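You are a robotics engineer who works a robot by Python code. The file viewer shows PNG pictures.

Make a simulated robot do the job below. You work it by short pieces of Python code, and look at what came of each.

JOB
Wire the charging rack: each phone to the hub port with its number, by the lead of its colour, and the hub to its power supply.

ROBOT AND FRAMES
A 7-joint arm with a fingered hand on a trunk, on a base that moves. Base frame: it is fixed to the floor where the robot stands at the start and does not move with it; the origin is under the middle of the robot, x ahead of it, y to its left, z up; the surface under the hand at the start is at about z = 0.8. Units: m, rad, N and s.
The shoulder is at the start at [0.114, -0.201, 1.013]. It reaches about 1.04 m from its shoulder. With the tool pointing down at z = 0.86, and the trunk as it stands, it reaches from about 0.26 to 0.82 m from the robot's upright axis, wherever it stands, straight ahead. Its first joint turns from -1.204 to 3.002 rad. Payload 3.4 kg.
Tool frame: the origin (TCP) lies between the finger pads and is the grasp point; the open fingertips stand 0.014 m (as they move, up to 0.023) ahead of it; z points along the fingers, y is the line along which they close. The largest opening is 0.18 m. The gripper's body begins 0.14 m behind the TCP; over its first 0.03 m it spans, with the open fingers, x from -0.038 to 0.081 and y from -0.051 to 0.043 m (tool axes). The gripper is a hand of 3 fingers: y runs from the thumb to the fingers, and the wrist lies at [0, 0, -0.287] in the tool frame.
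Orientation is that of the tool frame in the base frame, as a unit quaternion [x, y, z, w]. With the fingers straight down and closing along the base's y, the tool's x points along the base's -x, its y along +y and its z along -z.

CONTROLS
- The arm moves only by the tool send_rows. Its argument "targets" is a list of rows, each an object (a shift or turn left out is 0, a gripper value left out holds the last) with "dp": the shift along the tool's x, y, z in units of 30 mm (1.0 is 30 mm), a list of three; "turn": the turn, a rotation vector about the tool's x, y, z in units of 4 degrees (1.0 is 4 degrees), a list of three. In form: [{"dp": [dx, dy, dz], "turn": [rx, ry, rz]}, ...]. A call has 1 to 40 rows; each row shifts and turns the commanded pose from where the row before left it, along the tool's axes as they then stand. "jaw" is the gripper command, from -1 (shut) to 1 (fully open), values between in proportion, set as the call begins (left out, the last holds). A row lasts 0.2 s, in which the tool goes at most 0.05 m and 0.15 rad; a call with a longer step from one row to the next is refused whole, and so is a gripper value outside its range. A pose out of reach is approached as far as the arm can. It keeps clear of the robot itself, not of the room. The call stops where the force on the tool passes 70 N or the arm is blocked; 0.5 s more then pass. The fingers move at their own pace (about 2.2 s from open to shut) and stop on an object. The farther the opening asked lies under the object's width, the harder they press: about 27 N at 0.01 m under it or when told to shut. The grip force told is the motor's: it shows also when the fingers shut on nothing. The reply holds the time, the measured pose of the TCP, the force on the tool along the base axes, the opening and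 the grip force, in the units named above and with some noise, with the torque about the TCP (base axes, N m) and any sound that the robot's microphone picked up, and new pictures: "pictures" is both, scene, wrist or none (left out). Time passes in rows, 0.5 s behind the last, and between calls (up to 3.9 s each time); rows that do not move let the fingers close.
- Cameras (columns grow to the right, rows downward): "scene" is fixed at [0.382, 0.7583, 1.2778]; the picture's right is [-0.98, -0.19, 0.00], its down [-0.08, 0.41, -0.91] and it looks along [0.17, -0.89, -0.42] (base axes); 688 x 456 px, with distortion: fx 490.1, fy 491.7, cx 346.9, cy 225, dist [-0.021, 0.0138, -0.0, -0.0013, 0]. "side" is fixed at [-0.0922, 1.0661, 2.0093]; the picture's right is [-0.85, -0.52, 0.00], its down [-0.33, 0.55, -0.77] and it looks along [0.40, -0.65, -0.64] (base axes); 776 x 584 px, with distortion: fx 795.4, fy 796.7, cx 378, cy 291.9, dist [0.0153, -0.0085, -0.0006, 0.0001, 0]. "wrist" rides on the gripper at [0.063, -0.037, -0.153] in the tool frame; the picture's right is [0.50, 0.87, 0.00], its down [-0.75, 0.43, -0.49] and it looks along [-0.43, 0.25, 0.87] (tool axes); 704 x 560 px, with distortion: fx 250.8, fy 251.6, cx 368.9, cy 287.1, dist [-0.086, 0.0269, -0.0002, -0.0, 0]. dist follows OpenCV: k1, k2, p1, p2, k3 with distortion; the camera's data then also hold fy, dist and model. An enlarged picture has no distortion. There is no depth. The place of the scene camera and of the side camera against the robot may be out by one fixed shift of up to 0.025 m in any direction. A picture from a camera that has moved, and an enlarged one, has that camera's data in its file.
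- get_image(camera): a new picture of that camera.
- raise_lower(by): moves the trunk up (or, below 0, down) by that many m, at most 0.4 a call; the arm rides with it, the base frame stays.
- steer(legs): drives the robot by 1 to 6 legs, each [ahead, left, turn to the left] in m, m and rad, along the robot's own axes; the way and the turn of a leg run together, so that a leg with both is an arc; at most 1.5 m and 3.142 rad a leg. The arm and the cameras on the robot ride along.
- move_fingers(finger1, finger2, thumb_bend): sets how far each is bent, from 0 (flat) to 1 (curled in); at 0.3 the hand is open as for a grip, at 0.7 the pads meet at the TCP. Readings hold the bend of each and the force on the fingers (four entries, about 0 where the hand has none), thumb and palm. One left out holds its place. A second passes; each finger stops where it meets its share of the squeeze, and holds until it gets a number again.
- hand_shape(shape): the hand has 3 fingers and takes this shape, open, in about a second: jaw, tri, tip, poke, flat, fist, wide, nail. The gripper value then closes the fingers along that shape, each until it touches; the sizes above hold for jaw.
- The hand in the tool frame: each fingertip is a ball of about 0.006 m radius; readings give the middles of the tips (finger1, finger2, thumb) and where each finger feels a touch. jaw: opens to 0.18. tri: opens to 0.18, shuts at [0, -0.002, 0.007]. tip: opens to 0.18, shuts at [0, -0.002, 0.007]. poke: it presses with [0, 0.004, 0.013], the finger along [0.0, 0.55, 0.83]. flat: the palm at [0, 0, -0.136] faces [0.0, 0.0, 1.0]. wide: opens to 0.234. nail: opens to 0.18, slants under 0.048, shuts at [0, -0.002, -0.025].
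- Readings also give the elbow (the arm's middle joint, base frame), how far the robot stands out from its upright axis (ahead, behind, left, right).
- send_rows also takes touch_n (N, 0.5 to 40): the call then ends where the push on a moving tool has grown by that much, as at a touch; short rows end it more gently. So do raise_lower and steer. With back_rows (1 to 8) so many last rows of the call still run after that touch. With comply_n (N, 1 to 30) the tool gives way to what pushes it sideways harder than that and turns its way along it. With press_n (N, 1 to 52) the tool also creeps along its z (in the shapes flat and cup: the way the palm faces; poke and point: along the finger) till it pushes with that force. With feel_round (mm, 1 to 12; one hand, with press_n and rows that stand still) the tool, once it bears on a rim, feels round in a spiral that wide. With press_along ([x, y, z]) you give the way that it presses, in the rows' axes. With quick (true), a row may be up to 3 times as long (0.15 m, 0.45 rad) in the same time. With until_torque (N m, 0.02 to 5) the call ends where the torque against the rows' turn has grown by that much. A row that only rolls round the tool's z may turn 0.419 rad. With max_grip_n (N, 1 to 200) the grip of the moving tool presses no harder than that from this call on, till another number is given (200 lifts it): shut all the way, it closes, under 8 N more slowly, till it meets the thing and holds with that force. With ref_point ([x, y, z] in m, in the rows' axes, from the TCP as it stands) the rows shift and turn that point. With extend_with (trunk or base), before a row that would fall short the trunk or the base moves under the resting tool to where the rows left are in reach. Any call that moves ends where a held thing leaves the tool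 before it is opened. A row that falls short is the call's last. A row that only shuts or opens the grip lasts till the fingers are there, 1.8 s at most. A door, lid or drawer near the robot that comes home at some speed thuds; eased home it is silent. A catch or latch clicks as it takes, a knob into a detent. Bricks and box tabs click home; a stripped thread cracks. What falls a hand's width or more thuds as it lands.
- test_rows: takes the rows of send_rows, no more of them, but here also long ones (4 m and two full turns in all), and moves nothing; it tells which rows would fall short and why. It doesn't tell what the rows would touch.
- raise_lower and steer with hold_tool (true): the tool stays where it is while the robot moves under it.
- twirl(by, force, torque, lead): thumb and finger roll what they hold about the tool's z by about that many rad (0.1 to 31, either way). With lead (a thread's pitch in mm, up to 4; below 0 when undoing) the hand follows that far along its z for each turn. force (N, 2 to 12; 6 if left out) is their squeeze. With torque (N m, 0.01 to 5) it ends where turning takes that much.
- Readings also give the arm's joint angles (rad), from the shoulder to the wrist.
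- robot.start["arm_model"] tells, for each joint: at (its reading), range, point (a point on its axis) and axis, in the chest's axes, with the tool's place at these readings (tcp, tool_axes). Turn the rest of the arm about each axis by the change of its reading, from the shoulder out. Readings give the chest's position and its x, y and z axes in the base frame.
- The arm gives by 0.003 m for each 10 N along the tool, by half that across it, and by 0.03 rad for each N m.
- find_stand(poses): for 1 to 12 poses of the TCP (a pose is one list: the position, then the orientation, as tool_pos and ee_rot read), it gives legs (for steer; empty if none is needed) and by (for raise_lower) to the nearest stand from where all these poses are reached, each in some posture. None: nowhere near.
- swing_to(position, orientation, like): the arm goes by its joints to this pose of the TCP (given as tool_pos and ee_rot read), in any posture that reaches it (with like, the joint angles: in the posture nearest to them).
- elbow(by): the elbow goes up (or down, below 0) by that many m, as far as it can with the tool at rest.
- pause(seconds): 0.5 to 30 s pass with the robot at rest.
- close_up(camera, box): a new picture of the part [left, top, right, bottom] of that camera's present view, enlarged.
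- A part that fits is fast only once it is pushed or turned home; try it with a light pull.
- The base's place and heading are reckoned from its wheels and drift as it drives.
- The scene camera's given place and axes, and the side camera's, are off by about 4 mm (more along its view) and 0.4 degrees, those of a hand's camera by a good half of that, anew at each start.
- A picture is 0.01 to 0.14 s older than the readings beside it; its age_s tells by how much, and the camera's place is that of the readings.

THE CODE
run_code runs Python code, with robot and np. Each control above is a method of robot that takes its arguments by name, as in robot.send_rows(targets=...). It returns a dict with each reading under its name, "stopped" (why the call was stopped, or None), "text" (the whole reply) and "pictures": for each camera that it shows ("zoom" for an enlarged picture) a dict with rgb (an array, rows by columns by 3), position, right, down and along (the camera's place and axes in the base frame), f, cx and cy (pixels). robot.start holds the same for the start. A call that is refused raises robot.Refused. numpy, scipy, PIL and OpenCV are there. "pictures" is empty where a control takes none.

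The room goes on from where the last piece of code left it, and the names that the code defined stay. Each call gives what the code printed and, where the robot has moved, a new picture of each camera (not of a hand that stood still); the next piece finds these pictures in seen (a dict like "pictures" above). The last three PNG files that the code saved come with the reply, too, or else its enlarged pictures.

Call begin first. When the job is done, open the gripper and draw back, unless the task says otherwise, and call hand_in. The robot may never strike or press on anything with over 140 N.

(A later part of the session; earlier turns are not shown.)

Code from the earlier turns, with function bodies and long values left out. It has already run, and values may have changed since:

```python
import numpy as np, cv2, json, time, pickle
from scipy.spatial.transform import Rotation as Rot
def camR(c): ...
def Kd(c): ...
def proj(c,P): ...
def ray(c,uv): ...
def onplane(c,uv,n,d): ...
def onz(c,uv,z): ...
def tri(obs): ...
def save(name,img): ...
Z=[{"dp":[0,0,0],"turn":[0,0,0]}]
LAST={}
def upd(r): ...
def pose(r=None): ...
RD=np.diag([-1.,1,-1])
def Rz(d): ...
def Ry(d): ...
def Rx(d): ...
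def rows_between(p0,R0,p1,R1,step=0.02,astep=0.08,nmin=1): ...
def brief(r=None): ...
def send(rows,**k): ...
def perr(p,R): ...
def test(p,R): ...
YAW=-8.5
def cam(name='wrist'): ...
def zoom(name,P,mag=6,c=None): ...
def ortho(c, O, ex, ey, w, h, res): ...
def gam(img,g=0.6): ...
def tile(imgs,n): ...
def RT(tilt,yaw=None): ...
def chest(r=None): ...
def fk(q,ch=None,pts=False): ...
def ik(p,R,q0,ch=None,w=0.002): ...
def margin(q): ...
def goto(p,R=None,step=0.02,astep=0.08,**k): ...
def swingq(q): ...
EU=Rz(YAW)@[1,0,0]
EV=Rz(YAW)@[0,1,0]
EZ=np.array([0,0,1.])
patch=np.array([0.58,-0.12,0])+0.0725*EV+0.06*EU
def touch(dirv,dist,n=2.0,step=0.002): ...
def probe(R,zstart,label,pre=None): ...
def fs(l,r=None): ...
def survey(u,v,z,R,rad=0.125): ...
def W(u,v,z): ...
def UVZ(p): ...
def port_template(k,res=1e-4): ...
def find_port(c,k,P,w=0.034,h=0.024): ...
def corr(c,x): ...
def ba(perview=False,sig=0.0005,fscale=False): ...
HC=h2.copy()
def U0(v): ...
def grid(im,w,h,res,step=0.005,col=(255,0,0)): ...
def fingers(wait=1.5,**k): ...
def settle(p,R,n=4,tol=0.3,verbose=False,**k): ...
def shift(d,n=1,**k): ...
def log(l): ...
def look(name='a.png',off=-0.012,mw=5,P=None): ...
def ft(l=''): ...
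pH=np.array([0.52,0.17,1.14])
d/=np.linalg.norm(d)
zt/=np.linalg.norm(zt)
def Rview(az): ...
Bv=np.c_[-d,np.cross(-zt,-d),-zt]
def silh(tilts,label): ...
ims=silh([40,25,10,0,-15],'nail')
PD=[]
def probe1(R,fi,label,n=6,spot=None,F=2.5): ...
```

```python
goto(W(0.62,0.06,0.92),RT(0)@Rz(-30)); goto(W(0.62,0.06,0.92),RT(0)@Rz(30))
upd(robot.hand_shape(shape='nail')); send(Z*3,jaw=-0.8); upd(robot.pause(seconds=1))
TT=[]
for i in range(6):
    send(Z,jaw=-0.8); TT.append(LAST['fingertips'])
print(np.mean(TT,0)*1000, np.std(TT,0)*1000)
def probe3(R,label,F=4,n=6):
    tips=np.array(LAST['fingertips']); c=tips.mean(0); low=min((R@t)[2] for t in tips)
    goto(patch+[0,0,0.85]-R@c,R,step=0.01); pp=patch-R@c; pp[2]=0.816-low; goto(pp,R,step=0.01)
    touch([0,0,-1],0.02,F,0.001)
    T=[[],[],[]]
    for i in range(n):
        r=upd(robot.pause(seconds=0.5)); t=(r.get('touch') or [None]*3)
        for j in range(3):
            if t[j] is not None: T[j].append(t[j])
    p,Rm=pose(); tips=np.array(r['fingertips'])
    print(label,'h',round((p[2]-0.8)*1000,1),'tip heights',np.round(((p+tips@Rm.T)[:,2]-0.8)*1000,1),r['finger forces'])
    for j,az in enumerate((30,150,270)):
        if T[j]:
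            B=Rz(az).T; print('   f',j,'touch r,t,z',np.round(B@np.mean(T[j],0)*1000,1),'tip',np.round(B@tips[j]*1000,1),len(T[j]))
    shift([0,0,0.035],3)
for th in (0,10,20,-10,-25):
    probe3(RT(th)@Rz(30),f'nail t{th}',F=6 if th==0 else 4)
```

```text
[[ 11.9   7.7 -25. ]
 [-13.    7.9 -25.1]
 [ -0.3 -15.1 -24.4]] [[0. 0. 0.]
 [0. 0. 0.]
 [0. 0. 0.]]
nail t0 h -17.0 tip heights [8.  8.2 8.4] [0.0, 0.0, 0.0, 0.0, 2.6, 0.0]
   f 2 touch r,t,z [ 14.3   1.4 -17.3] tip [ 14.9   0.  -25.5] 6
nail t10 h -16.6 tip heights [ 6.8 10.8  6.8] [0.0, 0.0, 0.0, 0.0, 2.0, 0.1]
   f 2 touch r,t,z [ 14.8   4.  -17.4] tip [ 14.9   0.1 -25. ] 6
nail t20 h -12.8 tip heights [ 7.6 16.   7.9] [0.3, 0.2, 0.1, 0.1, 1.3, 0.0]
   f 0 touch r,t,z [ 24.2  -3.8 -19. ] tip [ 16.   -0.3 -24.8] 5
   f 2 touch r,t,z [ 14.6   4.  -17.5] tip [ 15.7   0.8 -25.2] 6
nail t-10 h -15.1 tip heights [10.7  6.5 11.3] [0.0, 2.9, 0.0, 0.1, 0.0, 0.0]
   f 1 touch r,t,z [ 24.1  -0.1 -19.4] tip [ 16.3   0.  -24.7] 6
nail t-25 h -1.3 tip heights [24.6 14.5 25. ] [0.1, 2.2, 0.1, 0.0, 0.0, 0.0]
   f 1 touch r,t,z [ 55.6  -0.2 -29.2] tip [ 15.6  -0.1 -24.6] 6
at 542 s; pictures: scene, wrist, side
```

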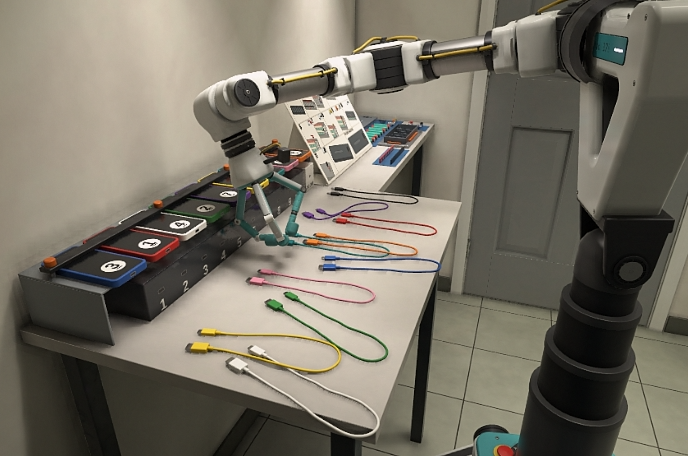

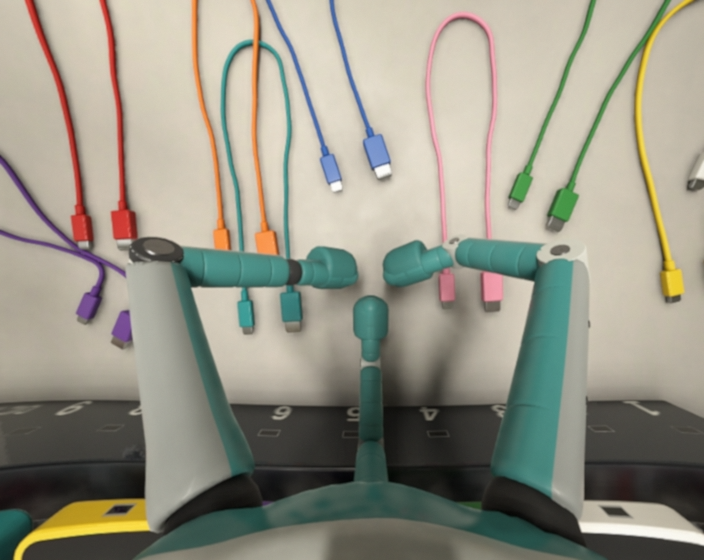

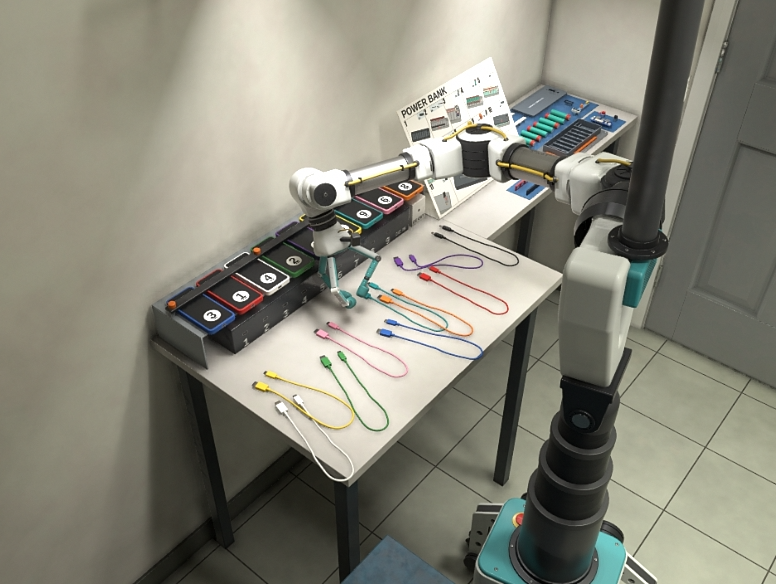

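```python
goto(W(0.6,0.05,0.95),RT(0)@Rz(30))
upd(robot.hand_shape(shape='jaw')); send(Z*2,jaw=-0.7)
cp,cR=chest(); print(cp,LAST['robot x, y, heading'])
def RG(t,y=0): return RT(t,YAW+y)@Rz(-90)
P=[((0.74,0.317,0.905),0),((0.74,-0.32,0.905),0),((0.74,-0.338,0.848),0),((0.74,0.267,0.848),0),((0.74,-0.1,0.905),0),((0.58,0.365,0.815),-25),((0.65,0.33,0.815),0),((0.55,0.05,0.815),15),((0.6,-0.16,0.815),0),((0.55,-0.16,0.815),0),((0.55,-0.16,0.9),0),((0.67,-0.17,0.815),-25),((0.64,-0.3,0.815),0),((0.59,0.2,0.815),-25)]
qn=np.array([1.0,0.6,-1.4,1.9,0.6,-1.0,-1.0])
for dx,dz in [(0,0),(-0.08,0),(0,0.12),(-0.06,0.1)]:
    ch=(cp+np.array([dx,0,dz]),cR)
    print(dx,dz)
    for p,y in P:
        q,e=ik(W(*p),RG(58,y),qn,ch)
        el=fk(q,ch,True)[2][3]
        print('   ',p,y,np.round(q,2),round(e,4),round(margin(q),2),np.round(UVZ(el),2))
```

```text
[0.0998 0.0143 1.2175] [0.0781, 0.0168, 0.06]
0 0
    (0.74, 0.317, 0.905) 0 [ 1.16 -0.03 -1.61  1.43  0.11 -1.64 -1.43] 0.0 0.37 [ 0.48 -0.05  1.04]
    (0.74, -0.32, 0.905) 0 [ 0.15  1.64 -0.8   2.12 -0.2  -0.7  -1.24] 0.0 0.39 [ 0.25 -0.53  1.22]
    (0.74, -0.338, 0.848) 0 [ 0.2   1.55 -0.94  1.98 -0.37 -0.64 -1.13] 0.0 0.53 [ 0.26 -0.53  1.19]
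    (0.74, 0.267, 0.848) 0 [ 0.86  0.04 -1.38  1.46 -0.21 -1.56 -1.62] 0.0 0.44 [ 0.43 -0.08  0.95]
    (0.74, -0.1, 0.905) 0 [ 0.69  1.02 -1.18  2.24 -0.07 -1.36 -1.64] 0.0 0.27 [ 0.36 -0.44  1.04]
    (0.58, 0.365, 0.815) -25 [ 1.01 -0.4  -1.8   1.13  0.25 -1.97 -0.97] 0.0263 0.0 [0.39 0.07 1.01]
    (0.65, 0.33, 0.815) 0 [ 0.72 -0.15 -1.41  1.35 -0.38 -1.62 -1.58] 0.0 0.25 [ 0.37 -0.03  0.92]
    (0.55, 0.05, 0.815) 15 [ 0.06  0.6  -1.08  2.29 -0.64 -1.32 -1.95] 0.0 0.22 [ 0.21 -0.35  0.88]
    (0.6, -0.16, 0.815) 0 [-0.02  1.14 -0.93  2.34 -0.54 -1.24 -1.46] 0.0 0.17 [ 0.23 -0.49  1.03]
    (0.55, -0.16, 0.815) 0 [-0.16  1.15 -0.93  2.41 -0.67 -1.29 -1.42] 0.0 0.11 [ 0.2  -0.5   1.04]
    (0.55, -0.16, 0.9) 0 [-0.3   1.1  -0.7   2.51 -0.66 -1.3  -1.58] 0.0334 0.0 [ 0.18 -0.49  1.03]
    (0.67, -0.17, 0.815) -25 [-0.02  0.34 -0.46  2.08 -0.66 -1.44 -1.99] 0.0 0.43 [ 0.18 -0.27  0.85]
    (0.64, -0.3, 0.815) 0 [ 0.08  1.59 -1.07  2.16 -0.62 -0.88 -0.93] 0.0 0.35 [ 0.25 -0.53  1.2 ]
    (0.59, 0.2, 0.815) -25 [ 1.52 -0.2  -2.24  1.75  0.93 -1.9  -0.37] 0.0 0.1 [0.49 0.01 1.16]
-0.08 0
    (0.74, 0.317, 0.905) 0 [ 1.23 -0.09 -1.61  1.15  0.18 -1.42 -1.48] 0.0 0.31 [ 0.4  -0.03  1.07]
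    (0.74, -0.32, 0.905) 0 [ 0.62  1.41 -1.08  1.96  0.06 -0.71 -1.59] 0.0 0.55 [ 0.21 -0.53  1.15]
    (0.74, -0.338, 0.848) 0 [ 0.5   1.36 -1.05  1.83 -0.1  -0.61 -1.47] 0.0 0.69 [ 0.21 -0.52  1.13]
    (0.74, 0.267, 0.848) 0 [ 1.06  0.01 -1.51  1.22 -0.01 -1.38 -1.52] 0.0 0.42 [ 0.39 -0.08  1.01]
    (0.74, -0.1, 0.905) 0 [ 0.89  0.94 -1.29  2.02  0.04 -1.24 -1.65] 0.0 0.5 [ 0.32 -0.42  1.06]
    (0.58, 0.365, 0.815) -25 [ 1.11 -0.4  -1.83  0.97  0.34 -1.78 -1.01] 0.0347 0.0 [0.33 0.06 1.04]
    (0.65, 0.33, 0.815) 0 [ 0.95 -0.14 -1.55  1.17 -0.11 -1.49 -1.45] 0.0 0.26 [ 0.34 -0.03  0.98]
    (0.55, 0.05, 0.815) 15 [ 0.34  0.65 -1.16  2.17 -0.44 -1.3  -1.85] 0.0 0.34 [ 0.22 -0.36  0.91]
    (0.6, -0.16, 0.815) 0 [ 0.24  1.08 -1.    2.2  -0.36 -1.18 -1.53] 0.0 0.31 [ 0.2  -0.48  1.02]
    (0.55, -0.16, 0.815) 0 [ 0.07  1.08 -0.93  2.29 -0.47 -1.23 -1.53] 0.0 0.22 [ 0.16 -0.49  1.01]
    (0.55, -0.16, 0.9) 0 [ 0.22  1.19 -0.96  2.5  -0.29 -1.38 -1.58] 0.0 0.01 [ 0.19 -0.5   1.05]
    (0.67, -0.17, 0.815) -25 [ 0.21  0.39 -0.54  1.89 -0.53 -1.44 -1.92] 0.0 0.56 [ 0.18 -0.28  0.86]
    (0.64, -0.3, 0.815) 0 [ 0.22  1.42 -1.    2.03 -0.39 -0.79 -1.21] 0.0 0.48 [ 0.18 -0.53  1.14]
    (0.59, 0.2, 0.815) -25 [ 1.36 -0.1  -2.08  1.52  0.65 -1.88 -0.69] 0.0 0.12 [ 0.42 -0.03  1.1 ]
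0 0.12
    (0.74, 0.317, 0.905) 0 [ 0.89 -0.1  -1.51  1.16 -0.18 -1.43 -1.46] 0.0 0.31 [ 0.42 -0.03  1.08]
    (0.74, -0.32, 0.905) 0 [ 0.2   1.39 -0.98  1.87 -0.46 -0.66 -1.14] 0.0 0.64 [ 0.26 -0.52  1.24]
    (0.74, -0.338, 0.848) 0 [ 0.16  1.3  -0.97  1.69 -0.64 -0.58 -1.01] 0.0 0.82 [ 0.26 -0.51  1.21]
    (0.74, 0.267, 0.848) 0 [ 0.74 -0.01 -1.42  1.17 -0.34 -1.33 -1.47] 0.0 0.39 [ 0.39 -0.07  1.04]
    (0.74, -0.1, 0.905) 0 [ 0.42  0.88 -1.08  1.98 -0.31 -1.16 -1.59] 0.0 0.53 [ 0.32 -0.41  1.09]
    (0.58, 0.365, 0.815) -25 [ 0.82 -0.4  -1.85  0.9   0.09 -1.74 -0.93] 0.0429 0.0 [0.34 0.06 1.08]
    (0.65, 0.33, 0.815) 0 [ 0.65 -0.18 -1.5   1.03 -0.43 -1.4  -1.37] 0.0 0.22 [ 0.34 -0.02  1.03]
    (0.55, 0.05, 0.815) 15 [ 0.03  0.61 -1.12  1.96 -0.79 -1.08 -1.67] 0.0 0.55 [ 0.2  -0.35  1.  ]
    (0.6, -0.16, 0.815) 0 [-0.05  0.98 -0.98  1.99 -0.73 -1.06 -1.31] 0.0 0.52 [ 0.21 -0.46  1.1 ]
    (0.55, -0.16, 0.815) 0 [-0.14  1.   -1.01  2.05 -0.83 -1.12 -1.25] 0.0 0.46 [ 0.19 -0.47  1.11]
    (0.55, -0.16, 0.9) 0 [-0.16  1.11 -0.95  2.31 -0.72 -1.24 -1.38] 0.0 0.21 [ 0.2  -0.49  1.14]
    (0.67, -0.17, 0.815) -25 [-0.05  0.41 -0.57  1.79 -0.73 -1.25 -1.66] 0.0 0.73 [ 0.17 -0.3   0.98]
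    (0.64, -0.3, 0.815) 0 [ 0.03  1.31 -1.07  1.84 -0.81 -0.81 -0.88] 0.0 0.67 [ 0.24 -0.51  1.21]
    (0.59, 0.2, 0.815) -25 [ 0.34 -0.2  -1.15  1.16 -0.81 -1.68 -1.37] 0.0 0.2 [ 0.25 -0.03  0.98]
-0.06 0.1
    (0.74, 0.317, 0.905) 0 [ 1.02 -0.13 -1.58  1.   -0.03 -1.31 -1.44] 0.0 0.27 [ 0.38 -0.02  1.1 ]
    (0.74, -0.32, 0.905) 0 [ 0.4   1.3  -1.03  1.8  -0.25 -0.63 -1.37] 0.0 0.71 [ 0.23 -0.51  1.2 ]
    (0.74, -0.338, 0.848) 0 [ 0.32  1.22 -0.99  1.63 -0.43 -0.53 -1.24] 0.0 0.89 [ 0.22 -0.5   1.17]
    (0.74, 0.267, 0.848) 0 [ 0.89 -0.04 -1.49  1.03 -0.19 -1.24 -1.44] 0.0 0.36 [ 0.36 -0.06  1.06]
    (0.74, -0.1, 0.905) 0 [ 0.62  0.87 -1.18  1.88 -0.18 -1.12 -1.6 ] 0.0 0.64 [ 0.3  -0.4   1.09]
    (0.58, 0.365, 0.815) -25 [ 0.93 -0.4  -1.87  0.84  0.2  -1.65 -0.96] 0.0481 0.0 [0.31 0.06 1.09]
    (0.65, 0.33, 0.815) 0 [ 0.8  -0.2  -1.57  0.94 -0.27 -1.33 -1.35] 0.0 0.2 [ 0.32 -0.01  1.04]
    (0.55, 0.05, 0.815) 15 [ 0.2   0.62 -1.15  1.94 -0.64 -1.1  -1.7 ] 0.0 0.57 [ 0.19 -0.35  0.99]
    (0.6, -0.16, 0.815) 0 [ 0.09  0.96 -0.98  1.97 -0.58 -1.04 -1.41] 0.0 0.55 [ 0.18 -0.46  1.07]
    (0.55, -0.16, 0.815) 0 [-0.03  0.97 -0.96  2.04 -0.68 -1.09 -1.38] 0.0 0.47 [ 0.15 -0.47  1.08]
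    (0.55, -0.16, 0.9) 0 [-0.01  1.07 -0.92  2.29 -0.54 -1.22 -1.49] 0.0 0.23 [ 0.17 -0.49  1.11]
    (0.67, -0.17, 0.815) -25 [ 0.12  0.42 -0.61  1.71 -0.62 -1.28 -1.69] 0.0 0.73 [ 0.17 -0.3   0.96]
    (0.64, -0.3, 0.815) 0 [ 0.12  1.26 -1.    1.81 -0.65 -0.73 -1.06] 0.0 0.71 [ 0.19 -0.51  1.17]
    (0.59, 0.2, 0.815) -25 [ 0.52 -0.19 -1.22  1.09 -0.61 -1.68 -1.34] 0.0 0.21 [ 0.25 -0.03  0.99]
at 547 s; pictures: scene, wrist, side
```

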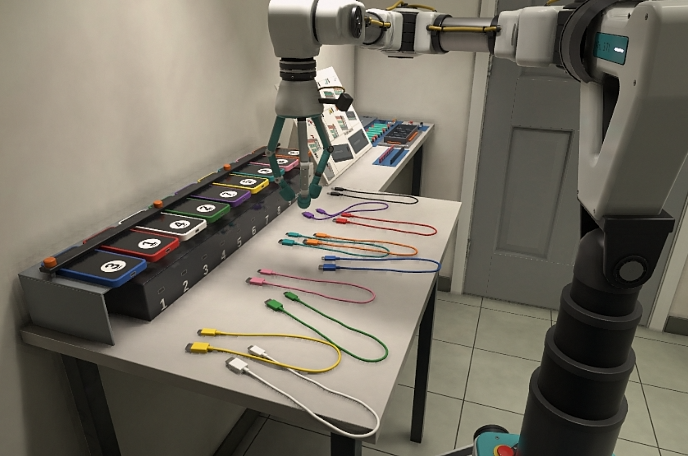

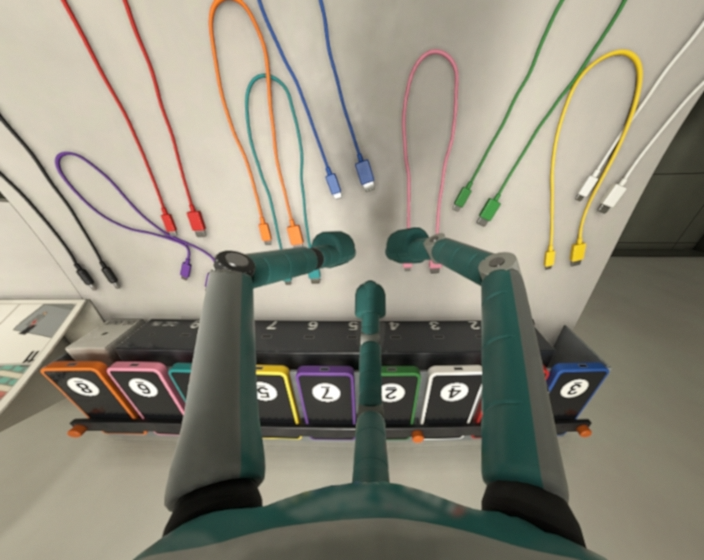

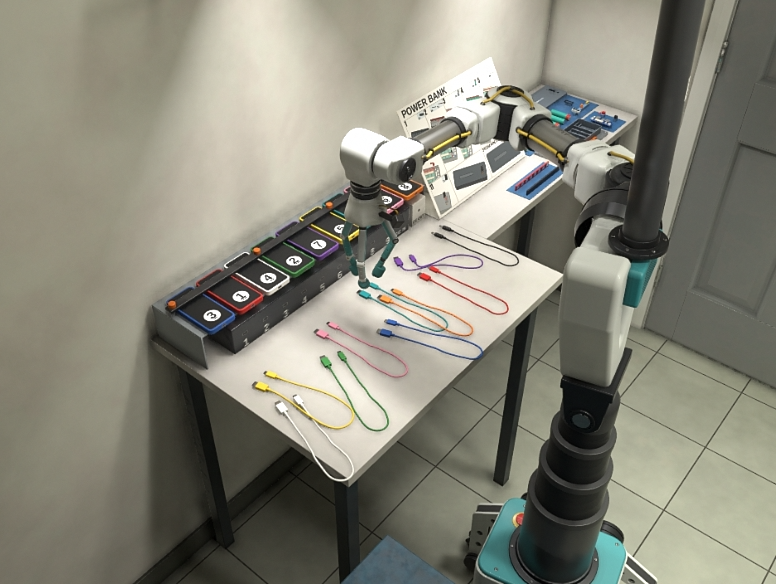

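```python
r=upd(robot.raise_lower(by=0.1)); print(brief(),r['chest position'],r['chest axes'][0])
goto(W(0.62,0.05,0.98),RG(0)); goto(W(0.64,0.04,0.92),RG(50)); print(brief(),LAST['joint angles'],LAST['elbow'])
send(Z*3,jaw=-0.8)
def probe2(R,label,F=3,n=6):
    tips=np.array(LAST['fingertips']); c=tips[:2].mean(0)
    sp=patch+0.03*EU
    goto(sp+[0,0,0.85]-R@c,R,step=0.01); goto(sp+[0,0,0.817]-R@c,R,step=0.01)
    touch([0,0,-1],0.02,F,0.001)
    T=[[],[],[]]
    for i in range(n):
        r=upd(robot.pause(seconds=0.5)); t=(r.get('touch') or [None]*3)
        for j in range(3):
            if t[j] is not None: T[j].append(t[j])
    p,Rm=pose(); tips=np.array(r['fingertips'])
    print(label,'h',round((p[2]-0.8)*1000,1),'tip heights',np.round(((p+tips@Rm.T)[:,2]-0.8)*1000,1),r['finger forces'],r['mean force'],r['elbow'])
    for j,az in enumerate((30,150,270)):
        if T[j]:
            B=Rz(az).T; print('   f',j,'touch r,t,z',np.round(B@np.mean(T[j],0)*1000,1),'tip',np.round(B@tips[j]*1000,1),len(T[j]))
probe2(RG(50),'t50'); shift([0,0,0.03],3)
probe2(RG(57),'t57'); 
_=look()
```

```text
t=549.2 p=[0.6019, -0.0397, 1.0513] F=[-0.3, 0.0, -1.4] w=0.0263 gf=0.1 stop=None [0.0857, 0.0134, 1.3179] [0.9981, 0.0607, -0.0122]
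t=557.9 p=[0.641, -0.0566, 0.9199] F=[-0.2, -0.5, 0.5] w=0.0261 gf=0.1 stop=None [1.127, 0.667, -1.918, 2.194, 0.07, -1.642, -1.168] [0.4104, -0.3783, 1.1664]
t50 h 17.3 tip heights [ 6.5  6.5 25.4] [2.0, 2.5, 0.0, 0.1, 0.0, 0.0] [-0.36, -0.68, 4.77] [0.4031, -0.354, 1.1345]
   f 0 touch r,t,z [15.   4.1 14.8] tip [15.1  0.6  7.2] 6
   f 1 touch r,t,z [15.1 -3.4 14.4] tip [16.1  0.1  7.2] 6
t57 h 16.8 tip heights [ 6.3  6.  26.8] [2.0, 1.5, 0.1, 0.0, 0.1, 0.1] [-0.49, 0.56, 3.34] [0.3982, -0.3516, 1.1177]
   f 0 touch r,t,z [25.5  3.9  7.1] tip [15.8 -0.5  7.9] 6
   f 1 touch r,t,z [25.7 -3.5  7.1] tip [16.6  0.6  7.8] 6
at 579 s; pictures: scene, wrist, side, a.png
```

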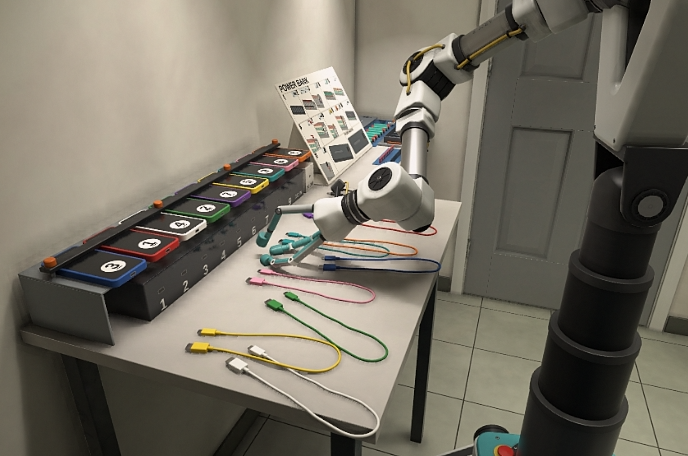

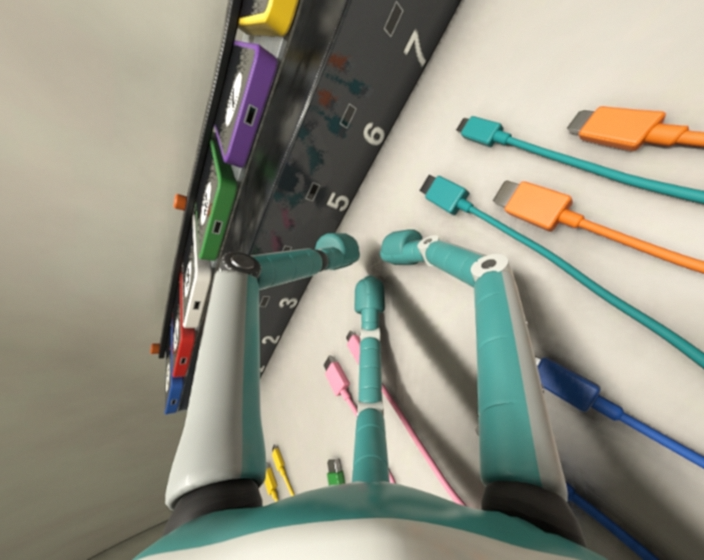

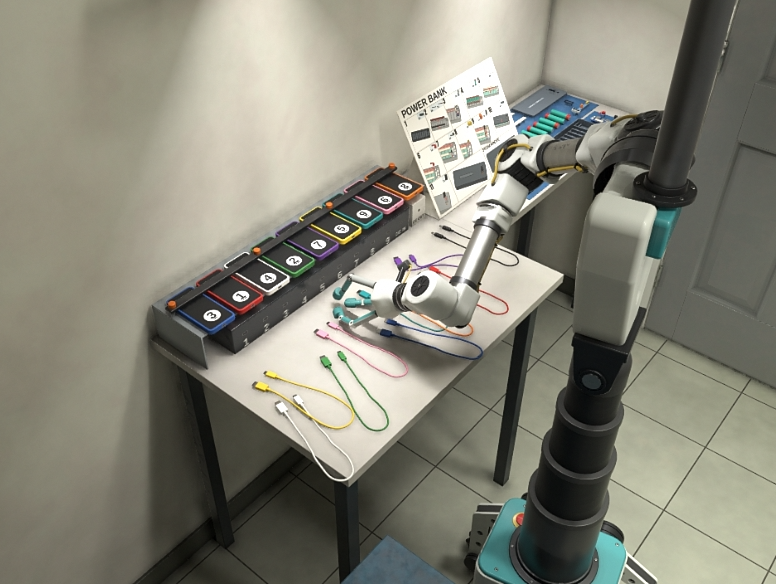

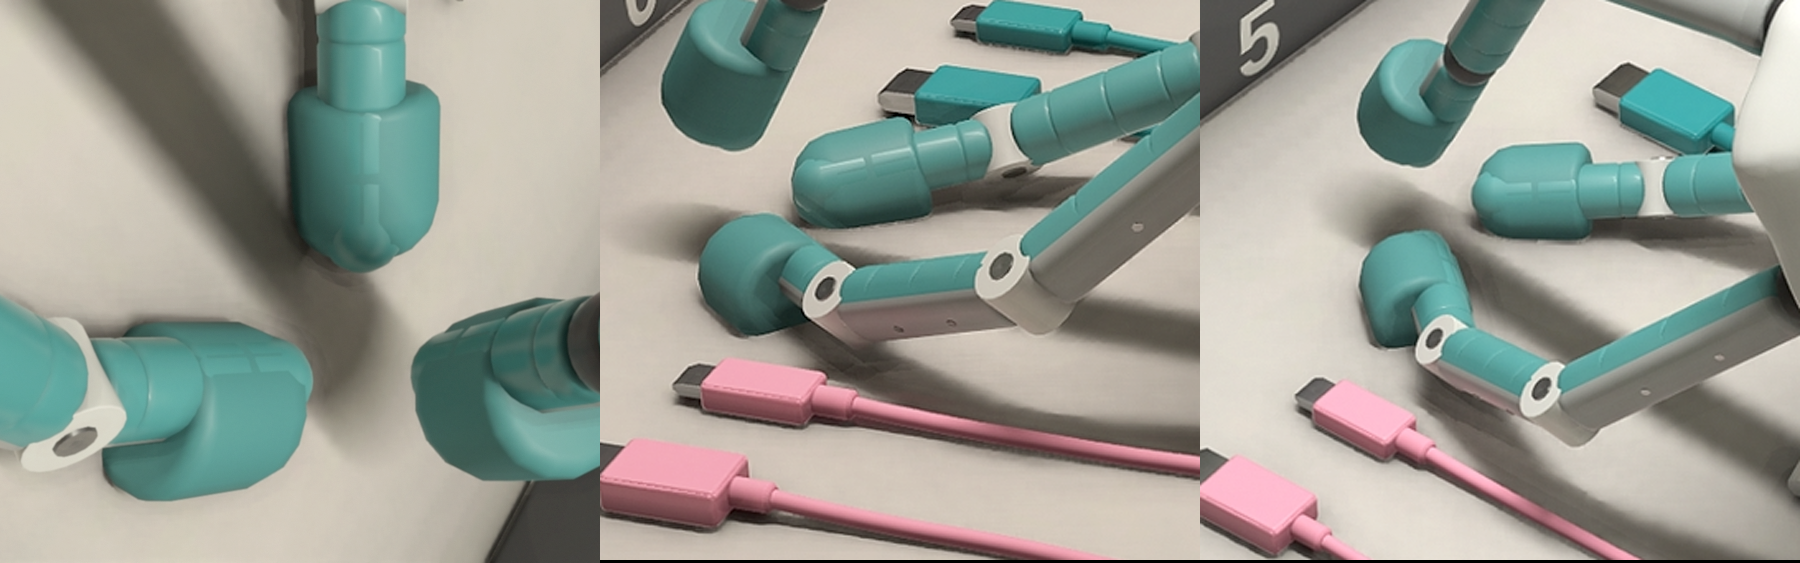

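```python
lib5 = r'''
from scipy.optimize import minimize
from scipy.ndimage import map_coordinates
def RG(t,y=0): return RT(t,YAW+y)@Rz(-90)
RB=Rz(YAW)
# plug frame: origin at the middle of the body's front face, x toward the tip, y left, z up (mm)
PL={'A':dict(L=24,Wd=16,T=8,sl=9,sw=12,st=4.5,rr=2.8,rl=8,er=1.0),
    'C':dict(L=22,Wd=12,T=6.5,sl=6.7,sw=8.3,st=2.6,rr=2.8,rl=8,er=1.0),
    'D':dict(L=22,Wd=9,T=9,sl=9,sw=5.5,st=5.5,rr=2.8,rl=8,er=1.0)}
def ring(x,r,n=20): a=np.arange(n)*2*np.pi/n; return np.c_[np.full(n,x),r*np.cos(a),r*np.sin(a)]
def plug_parts(k):
    d=PL[k]; e=d['er']
    def box(x0,x1,w,t): return np.array([[x,y,z] for x in (x0,x1) for y in (-w/2,w/2) for z in (-t/2,t/2)],float)
    if k=='D':
        body=np.r_[ring(-e,d['Wd']/2-e),ring(-d['L']+e,d['Wd']/2-e)]
        shell=np.r_[ring(0,d['sw']/2),ring(d['sl']-1.5,d['sw']/2),ring(d['sl'],d['sw']/2-0.6)]
    else:
        body=box(-d['L']+e,-e,d['Wd']-2*e,d['T']-2*e)
        shell=np.r_[box(0,d['sl']-1.6,d['sw'],d['st']),box(0,d['sl'],d['sw']-1.2,d['st']-1.2)]
    rel=np.r_[ring(-d['L'],d['rr']),ring(-d['L']-d['rl'],d['rr'])]
    return [(body/1000,e/1000),(shell/1000,0),(rel/1000,0)]
def pin(c,P):
    X=(np.atleast_2d(P)-c['position'])@camR(c).T
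    return np.c_[X[:,0]/X[:,2]*c['f']+c['cx'],X[:,1]/X[:,2]*c['f']+c['cy']],X[:,2]
SPH=np.array([[np.cos(a)*np.cos(b),np.sin(a)*np.cos(b),np.sin(b)] for a in np.arange(12)*np.pi/6 for b in np.radians([-60,-30,0,30,60])]+[[0,0,1],[0,0,-1]])
_PV={}
def plug_verts(k):
    if k not in _PV:
        _PV[k]=[(V[:,None,:]+e*SPH[None]).reshape(-1,3) if e else V for V,e in plug_parts(k)]
    return _PV[k]
def hulls(c,k,p,R):
    out=[]
    for V in plug_verts(k):
        uv,_=pin(c,p+V@R.T)
        idx=cv2.convexHull(uv.astype(np.float32),returnPoints=False)[:,0]
        out.append((uv[idx],V[idx]))
    return out
def inside(poly,pts,m=0):
    e=np.roll(poly,-1,0)-poly; L=np.linalg.norm(e,axis=1); ok=L>1e-6
    n=np.c_[e[ok,1],-e[ok,0]]/L[ok,None]
    s=((pts[:,None,:]-poly[ok][None])*n[None]).sum(2)
    return (s<m).all(1)
def outline(c,k,p,R,ds=0.0004):
    H=hulls(c,k,p,R); camx=(R.T@(c['position']-p))[0]
    out=[]
    for i,(uv,V) in enumerate(H):
        V2=np.roll(V,-1,0); u2=np.roll(uv,-1,0); P=[];N=[]
        for a,b,ua,ub in zip(V,V2,uv,u2):
            l=np.linalg.norm(ub-ua); Z_=pin(c,p)[1][0]; n=int(l*Z_/c['f']/ds+0.5)
            if n<1 or l<1e-6: continue
            t=(np.arange(n)+0.5)/n
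            P.append(a+t[:,None]*(b-a)); N.append(np.tile([(ub-ua)[1]/l,-(ub-ua)[0]/l],(n,1)))
        if not P: continue
        P=np.vstack(P);N=np.vstack(N); q,_=pin(c,p+P@R.T); keep=np.ones(len(P),bool)
        for j,(uj,_) in enumerate(H):
            if j==i: continue
            if i==0 and j==1 and camx<0: continue
            keep&=~inside(uj,q,1.0)
        out.append((P[keep],N[keep],np.full(keep.sum(),i)))
    return [np.concatenate([o[j] for o in out]) for j in range(3)]
def draw_plug(im,c,k,p,R,col=(255,0,0)):
    P,N,I=outline(c,k,p,R,0.0006); q,_=pin(c,p+P@R.T)
    for u in q: cv2.circle(im,(int(round(u[0])),int(round(u[1]))),1,col,-1)
    return im
def grads(c,s):
    key=('g',s)
    if key not in c:
        lab=cv2.cvtColor(c['rgb'].astype(np.float32)/255,cv2.COLOR_RGB2Lab); lab[...,0]*=0.7
        g=cv2.GaussianBlur(lab,(0,0),s)
        c[key]=np.concatenate([cv2.Sobel(g,cv2.CV_32F,1,0,ksize=1),cv2.Sobel(g,cv2.CV_32F,0,1,ksize=1)],2)*(0.5*2.5*s)
    return c[key]
def samp(G,q):
    x=np.clip(q[:,0],0,G.shape[1]-1.001);y=np.clip(q[:,1],0,G.shape[0]-1.001); x0=x.astype(int);y0=y.astype(int);a=(x-x0)[:,None];b=(y-y0)[:,None]
    return G[y0,x0]*(1-a)*(1-b)+G[y0,x0+1]*a*(1-b)+G[y0+1,x0]*(1-a)*b+G[y0+1,x0+1]*a*b
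def escore(c,s,q,N):
    g=samp(grads(c,s),q); m=np.linalg.norm(g[:,:3]*N[:,:1]+g[:,3:]*N[:,1:],axis=1)
    return m/(m+12)
def on_table(x,k): return W(x[0],x[1],0.7995+PL[k]['T']/2000),RB@Rz(x[2])
def fit_table(cs,k,x0,rng=0.004,arng=12):
    x0=np.array(x0,float); best=[]
    for a in np.arange(-arng,arng+0.1,3):
        x=x0+[0,0,a]; p,R=on_table(x,k); g=np.arange(-rng,rng+1e-6,0.0006); D=np.array([[i,j] for i in g for j in g]); tot=np.zeros(len(D))
        for c in cs:
            P,N,I=outline(c,k,p,R,0.001); Pw=p+P@R.T
            Q=(Pw[None]+(D[:,:1]*EU+D[:,1:]*EV)[:,None]).reshape(-1,3)
            tot+=escore(c,3,pin(c,Q)[0],np.tile(N,(len(D),1))).reshape(len(D),-1).mean(1)
        i=tot.argmax(); best.append((tot[i],x+[*D[i],0]))
    x=max(best,key=lambda b:b[0])[1]
    for s in (2,1.2):
        p,R=on_table(x,k); O=[outline(c,k,p,R) for c in cs]
        def f(y):
            p,R=on_table(x+y*[1e-3,1e-3,3],k)
            return -np.mean([escore(c,s,pin(c,p+P@R.T)[0],N).mean() for c,(P,N,I) in zip(cs,O)])
        r=minimize(f,np.zeros(3),method='Nelder-Mead',options=dict(initial_simplex=np.r_[np.zeros((1,3)),np.eye(3)*0.4],xatol=0.02,fatol=1e-4))
        x=x+r.x*[1e-3,1e-3,3]
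    return x,-r.fun
def upright(im,c,P,size=None,up=None):
    # turn a picture so that world "up" at P points up, and crop round P
    a=pin(c,[P,P+0.001*np.array(EZ if up is None else up)])[0]; d=a[1]-a[0]
    ang=np.degrees(np.arctan2(d[0],-d[1])); w,h=size or (600,560)
    M=cv2.getRotationMatrix2D((float(a[0][0]),float(a[0][1])),ang,1); M[:,2]+=np.array([w/2,h/2])-a[0]
    return cv2.warpAffine(im,M,(w,h),flags=cv2.INTER_CUBIC)
'''
open('/workdir/lib5.py','w').write(lib5); exec(lib5)
shift([0,0,0.04],4)
TH=50
Gt=np.array([0,0.0074,0.007])
R=RG(TH,2.7); Pb=W(0.6554+0.012,0.1388,0.804)
goto(Pb+W(-0.03,0,0.05)-R@Gt,R); upd(robot.pause(seconds=0.8))
z=corr(zoom('wrist',Pb-0.008*EU,6),HC)
t0=time.time(); x,s=fit_table([z],'A',[0.6674,0.1388,2.7]); print(x,s,time.time()-t0)
x2,s=fit_table([z],'C',[0.669,0.1015,2.7]); print(x2,s)
im=z['rgb'].copy(); draw_plug(im,z,'A',*on_table(x,'A')); draw_plug(im,z,'C',*on_table(x2,'C'))
save('a.png',im)
```

```text
[ 0.6699  0.1418 10.7516] 0.16474962010767139 0.7862203121185303
[0.6678 0.1012 3.3694] 0.4811202166738473
at 583 s; pictures: scene, wrist, side, a.png
```

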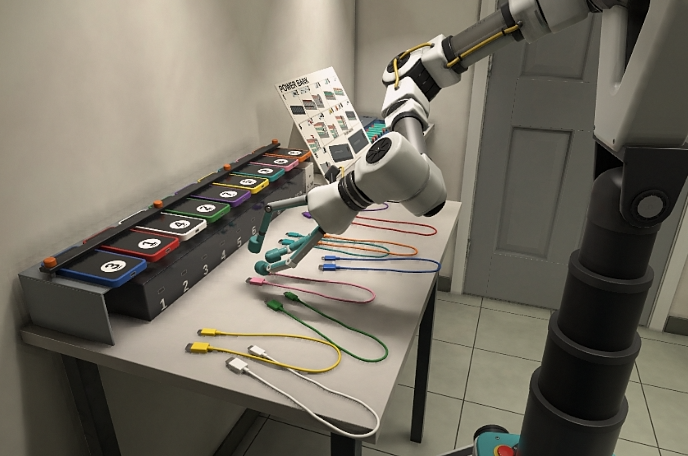

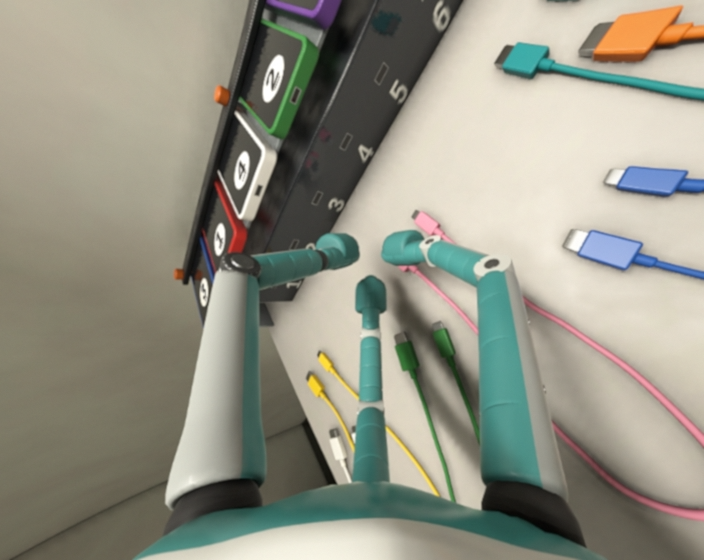

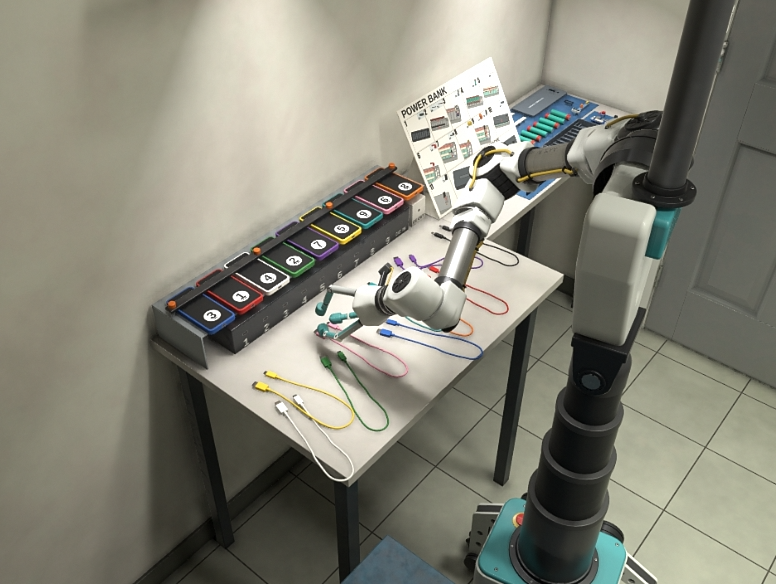

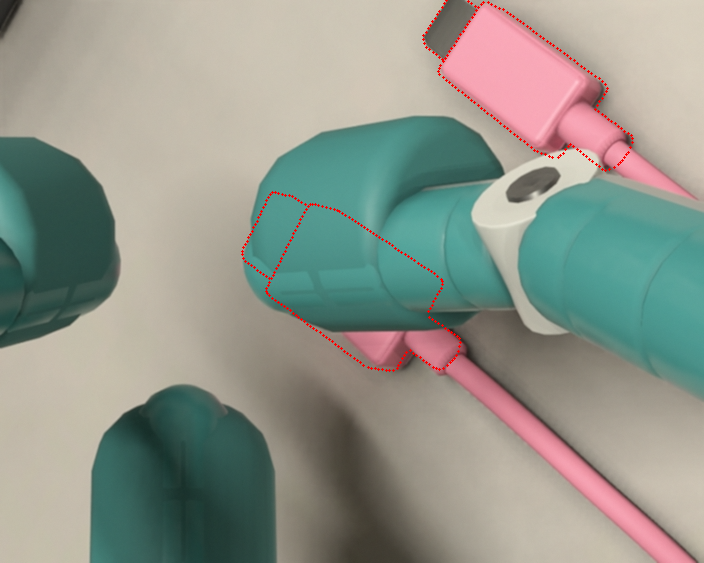

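```python
def measure(k,x0,rng=0.004,arng=12,yaw=None,off=(-0.02,0.04,0.045)):
    yaw=x0[2] if yaw is None else yaw
    R=RG(TH,yaw); pb,Rp=on_table(x0,k)
    goto(pb+RB@Rz(yaw)@np.array(off)-R@Gt,R); upd(robot.pause(seconds=0.8))
    z=corr(zoom('wrist',pb-0.011*Rp[:,0],6),HC)
    x,s=fit_table([z],k,x0,rng,arng)
    im=z['rgb'].copy(); draw_plug(im,z,k,*on_table(x,k))
    print('fit',k,np.round(x*[1000,1000,1],1),round(s,2))
    return x,s,im,z
x,s,im,z=measure('A',[0.6674,0.1388,2.7])
fingers(finger1=0.645,finger2=0.645,thumb_bend=0.645,wait=0.6); ft()
pb,Rp=on_table(x,'A'); R=RG(TH,x[2])
Gw=pb-0.014*Rp[:,0]; Gw[2]=0.807
pg=Gw-R@Gt
goto(pg+[0,0,0.03],R,step=0.01); goto(pg+[0,0,0.012],R,step=0.005); upd(robot.pause(seconds=0.6)); print(UVZ(perr(pg,R)[0]))
touch([0,0,-1],0.02,2.0,0.001); upd(robot.pause(seconds=0.6)); print(UVZ(perr(pg,R)[0])); ft()
save('b.png',im); _=look('a.png',P=Gw)
```

```text
fit A [668.1 138.7   3.5] 0.47
 p [642.8 180.6 859.1] F [0.2 0.  0.2] b [0.64, 0.64, 0.64] ff [0.0, 0.0, 0.1, 0.0, 0.0, 0.1] gf 0.0 
    tips [[0.0179, 0.0093, 0.0064], [-0.0171, 0.01, 0.0069], [0.0, -0.0197, 0.0073]] touch None
[-0.1809 -2.3678 12.1318]
[ 0.4069 -3.5944  3.3318]
 p [653.9 134.2 820.5] F [ 1.  -0.2  3.9] b [0.64, 0.64, 0.64] ff [1.7, 2.2, 0.0, 0.0, 0.0, 0.0] gf 1.8 
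    tips [[0.0166, 0.01, 0.0078], [-0.0171, 0.011, 0.0069], [0.0, -0.0197, 0.0073]] touch [[0.0151, 0.0127, 0.0146], [-0.0149, 0.0139, 0.0148], None]
at 594 s; pictures: scene, wrist, side, b.png, a.png
```

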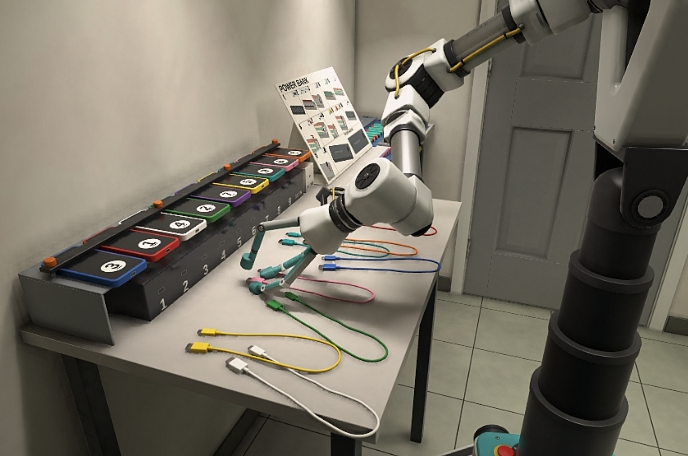

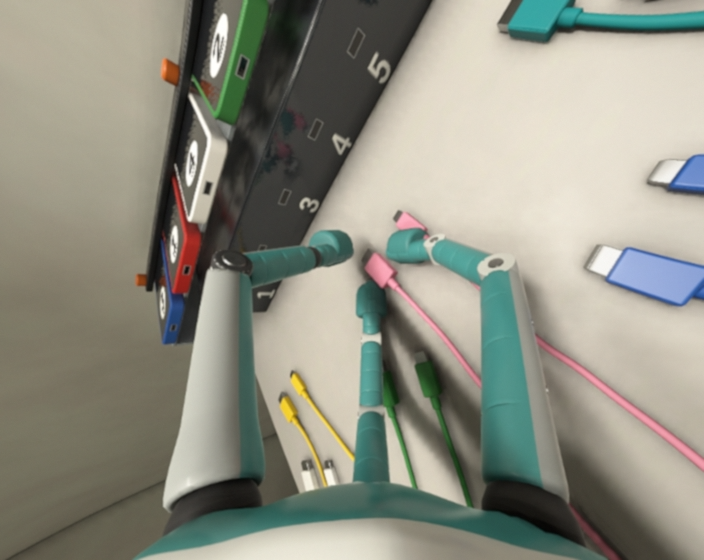

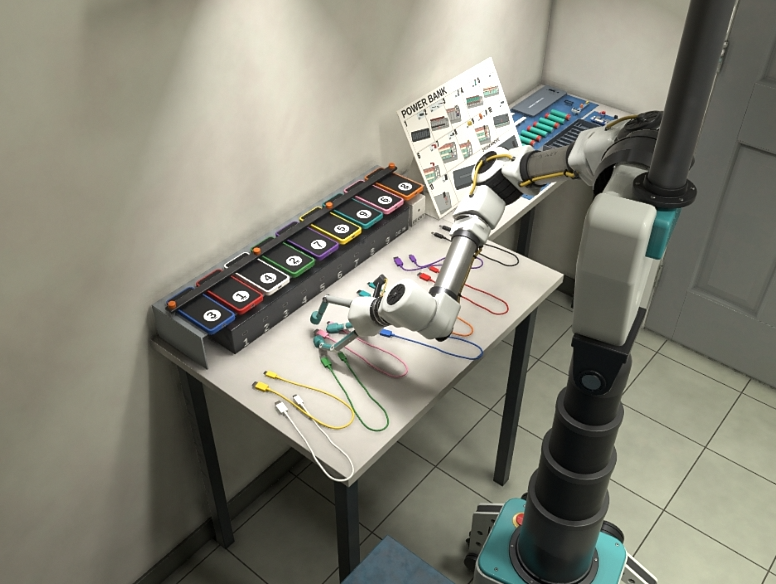

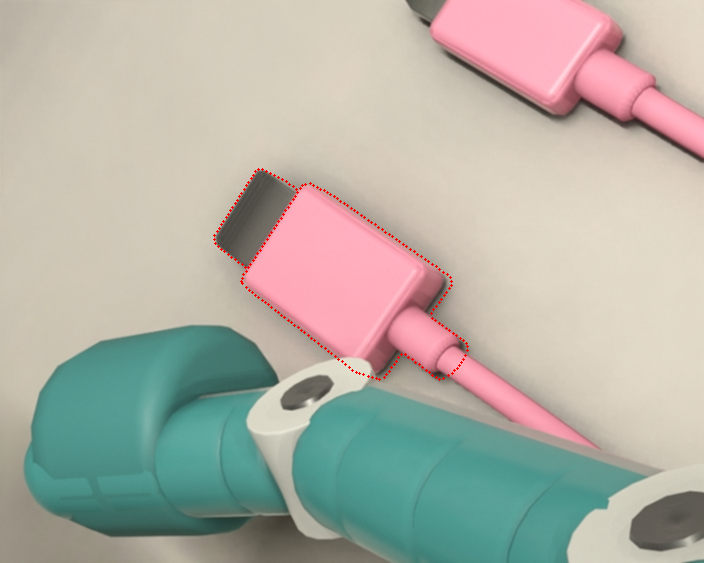

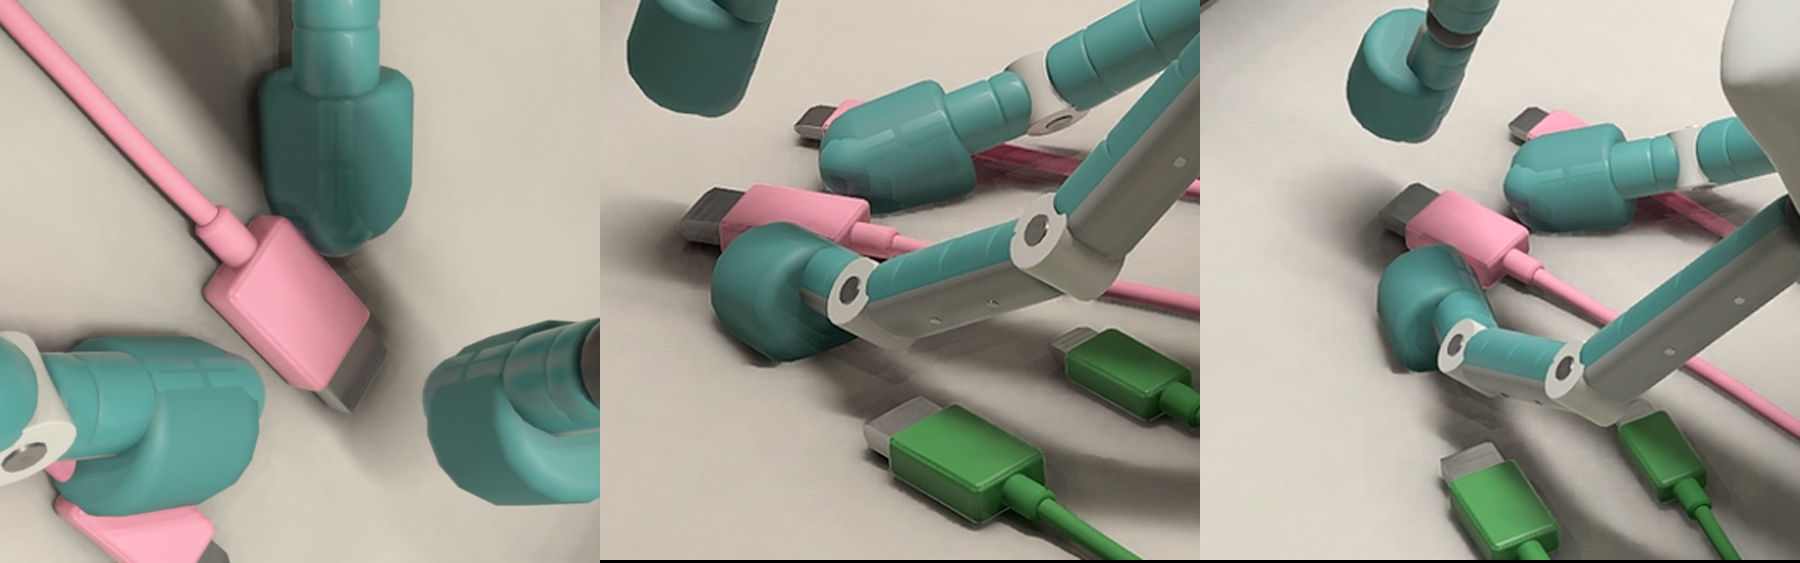

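```python
lib6 = r'''
CMD={}
def sync(): p,R=pose(); CMD['p']=p; CMD['R']=R
def learn(g=0.35):
    p,R=pose(); CMD['p']=CMD['p']+g*(p-CMD['p'])
    CMD['R']=Rot.from_rotvec(g*Rot.from_matrix(R@CMD['R'].T).as_rotvec()).as_matrix()@CMD['R']
def notes(r):
    bad=False
    for l in r['text'].split('\n'):
        if 'out of reach' in l: print('!!',l); bad=True
        elif any(w in l.lower() for w in ('sound','heard','click','thud','left the')): print('!!',l)
    return bad
def wait(s=0.6):
    r=upd(robot.pause(seconds=s)); notes(r); return r
class Halt(Exception): pass
def go(p,R=None,step=0.015,astep=0.07,w=0.6,lrn=True,nmin=1,soft=False,**k):
    p=np.array(p,float); R=CMD['R'] if R is None else R
    pa,Ra=CMD['p'],CMD['R']
    r=send(rows_between(pa,Ra,p,R,step,astep,nmin),**k); bad=notes(r)
    if bad: wait(); sync(); raise Halt('reach')
    if r['stopped']:
        d=p-pa; L=np.linalg.norm(d)
        if 'touch_n' in k and 'changed by as much' in r['text'] and L>0:
            t=np.clip((pose()[0]-pa)@d/L**2,0,1); CMD['p']=pa+t*d
            CMD['R']=Ra@Rot.from_rotvec(t*Rot.from_matrix(Ra.T@R).as_rotvec()).as_matrix()
        else:
            print('STOPPED:',r['stopped']); wait(); sync()
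            if not soft: raise Halt(r['stopped'])
    else: CMD['p']=p; CMD['R']=R
    st=r['stopped']
    if w:
        wait(w)
        if lrn and not st and np.linalg.norm(LAST['mean force'])<1.2: learn()
    return st
def rel(d,**k): return go(CMD['p']+np.array(d),**k)
def feel(d,n=2.0,step=0.001,**k): return rel(d,step=step,touch_n=n,lrn=False,**k)
def fingers(wait_=None,wait=1.5,**k):
    r=upd(robot.move_fingers(**k)); notes(r)
    if wait: r=upd(robot.pause(seconds=wait)); notes(r)
    return r
'''
open('/workdir/lib6.py','w').write(lib6); exec(lib6)
sync()
rel([0,0,0.004])
for i in range(3):
    go(pg+[0,0,0.007],R); print(np.round(UVZ(perr(pg,R)[0]),1))
feel([0,0,-0.01]); print(np.round(UVZ(perr(pg,R)[0]),1)); ft('down')
fingers(finger1=0.66,finger2=0.66,wait=0.6); ft('66')
feel([0,0,-0.005]); ft('down2')
_=look('a.png',P=Gw)
```

```text
[-0.2  0.6  6. ]
[0.9 0.9 6. ]
[-0.2  0.7  6.8]
[ 1.5 -1.   2.8]
down p [655.1 136.8 820. ] F [ 0.9 -0.   5.2] b [0.64, 0.64, 0.64] ff [2.2, 2.8, 0.0, 0.0, 0.0, 0.0] gf 3.1 
    tips [[0.0156, 0.0113, 0.0081], [-0.0164, 0.0109, 0.0075], [0.0, -0.0197, 0.0073]] touch [[0.0136, 0.0143, 0.0153], [-0.0153, 0.014, 0.0145], None]
66 p [653.8 137.1 819.2] F [0.8 0.4 2.5] b [0.66, 0.65, 0.64] ff [2.3, 2.3, 0.1, 0.1, 0.0, 0.0] gf 2.5 
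    tips [[0.0122, 0.0114, 0.006], [-0.0139, 0.0094, 0.0071], [0.0, -0.0197, 0.0073]] touch [[0.009, 0.012, 0.0095], [-0.0104, 0.012, 0.0103], None]
down2 p [653.5 137.8 820. ] F [1.2 0.2 2.6] b [0.66, 0.65, 0.64] ff [2.3, 1.9, 0.0, 0.0, 0.1, 0.0] gf 2.1 
    tips [[0.0126, 0.0115, 0.0047], [-0.0139, 0.0094, 0.0071], [0.0, -0.0197, 0.0073]] touch [[0.0093, 0.0135, 0.0088], [-0.0098, 0.013, 0.01], None]
at 606 s; pictures: scene, wrist, side, a.png
```

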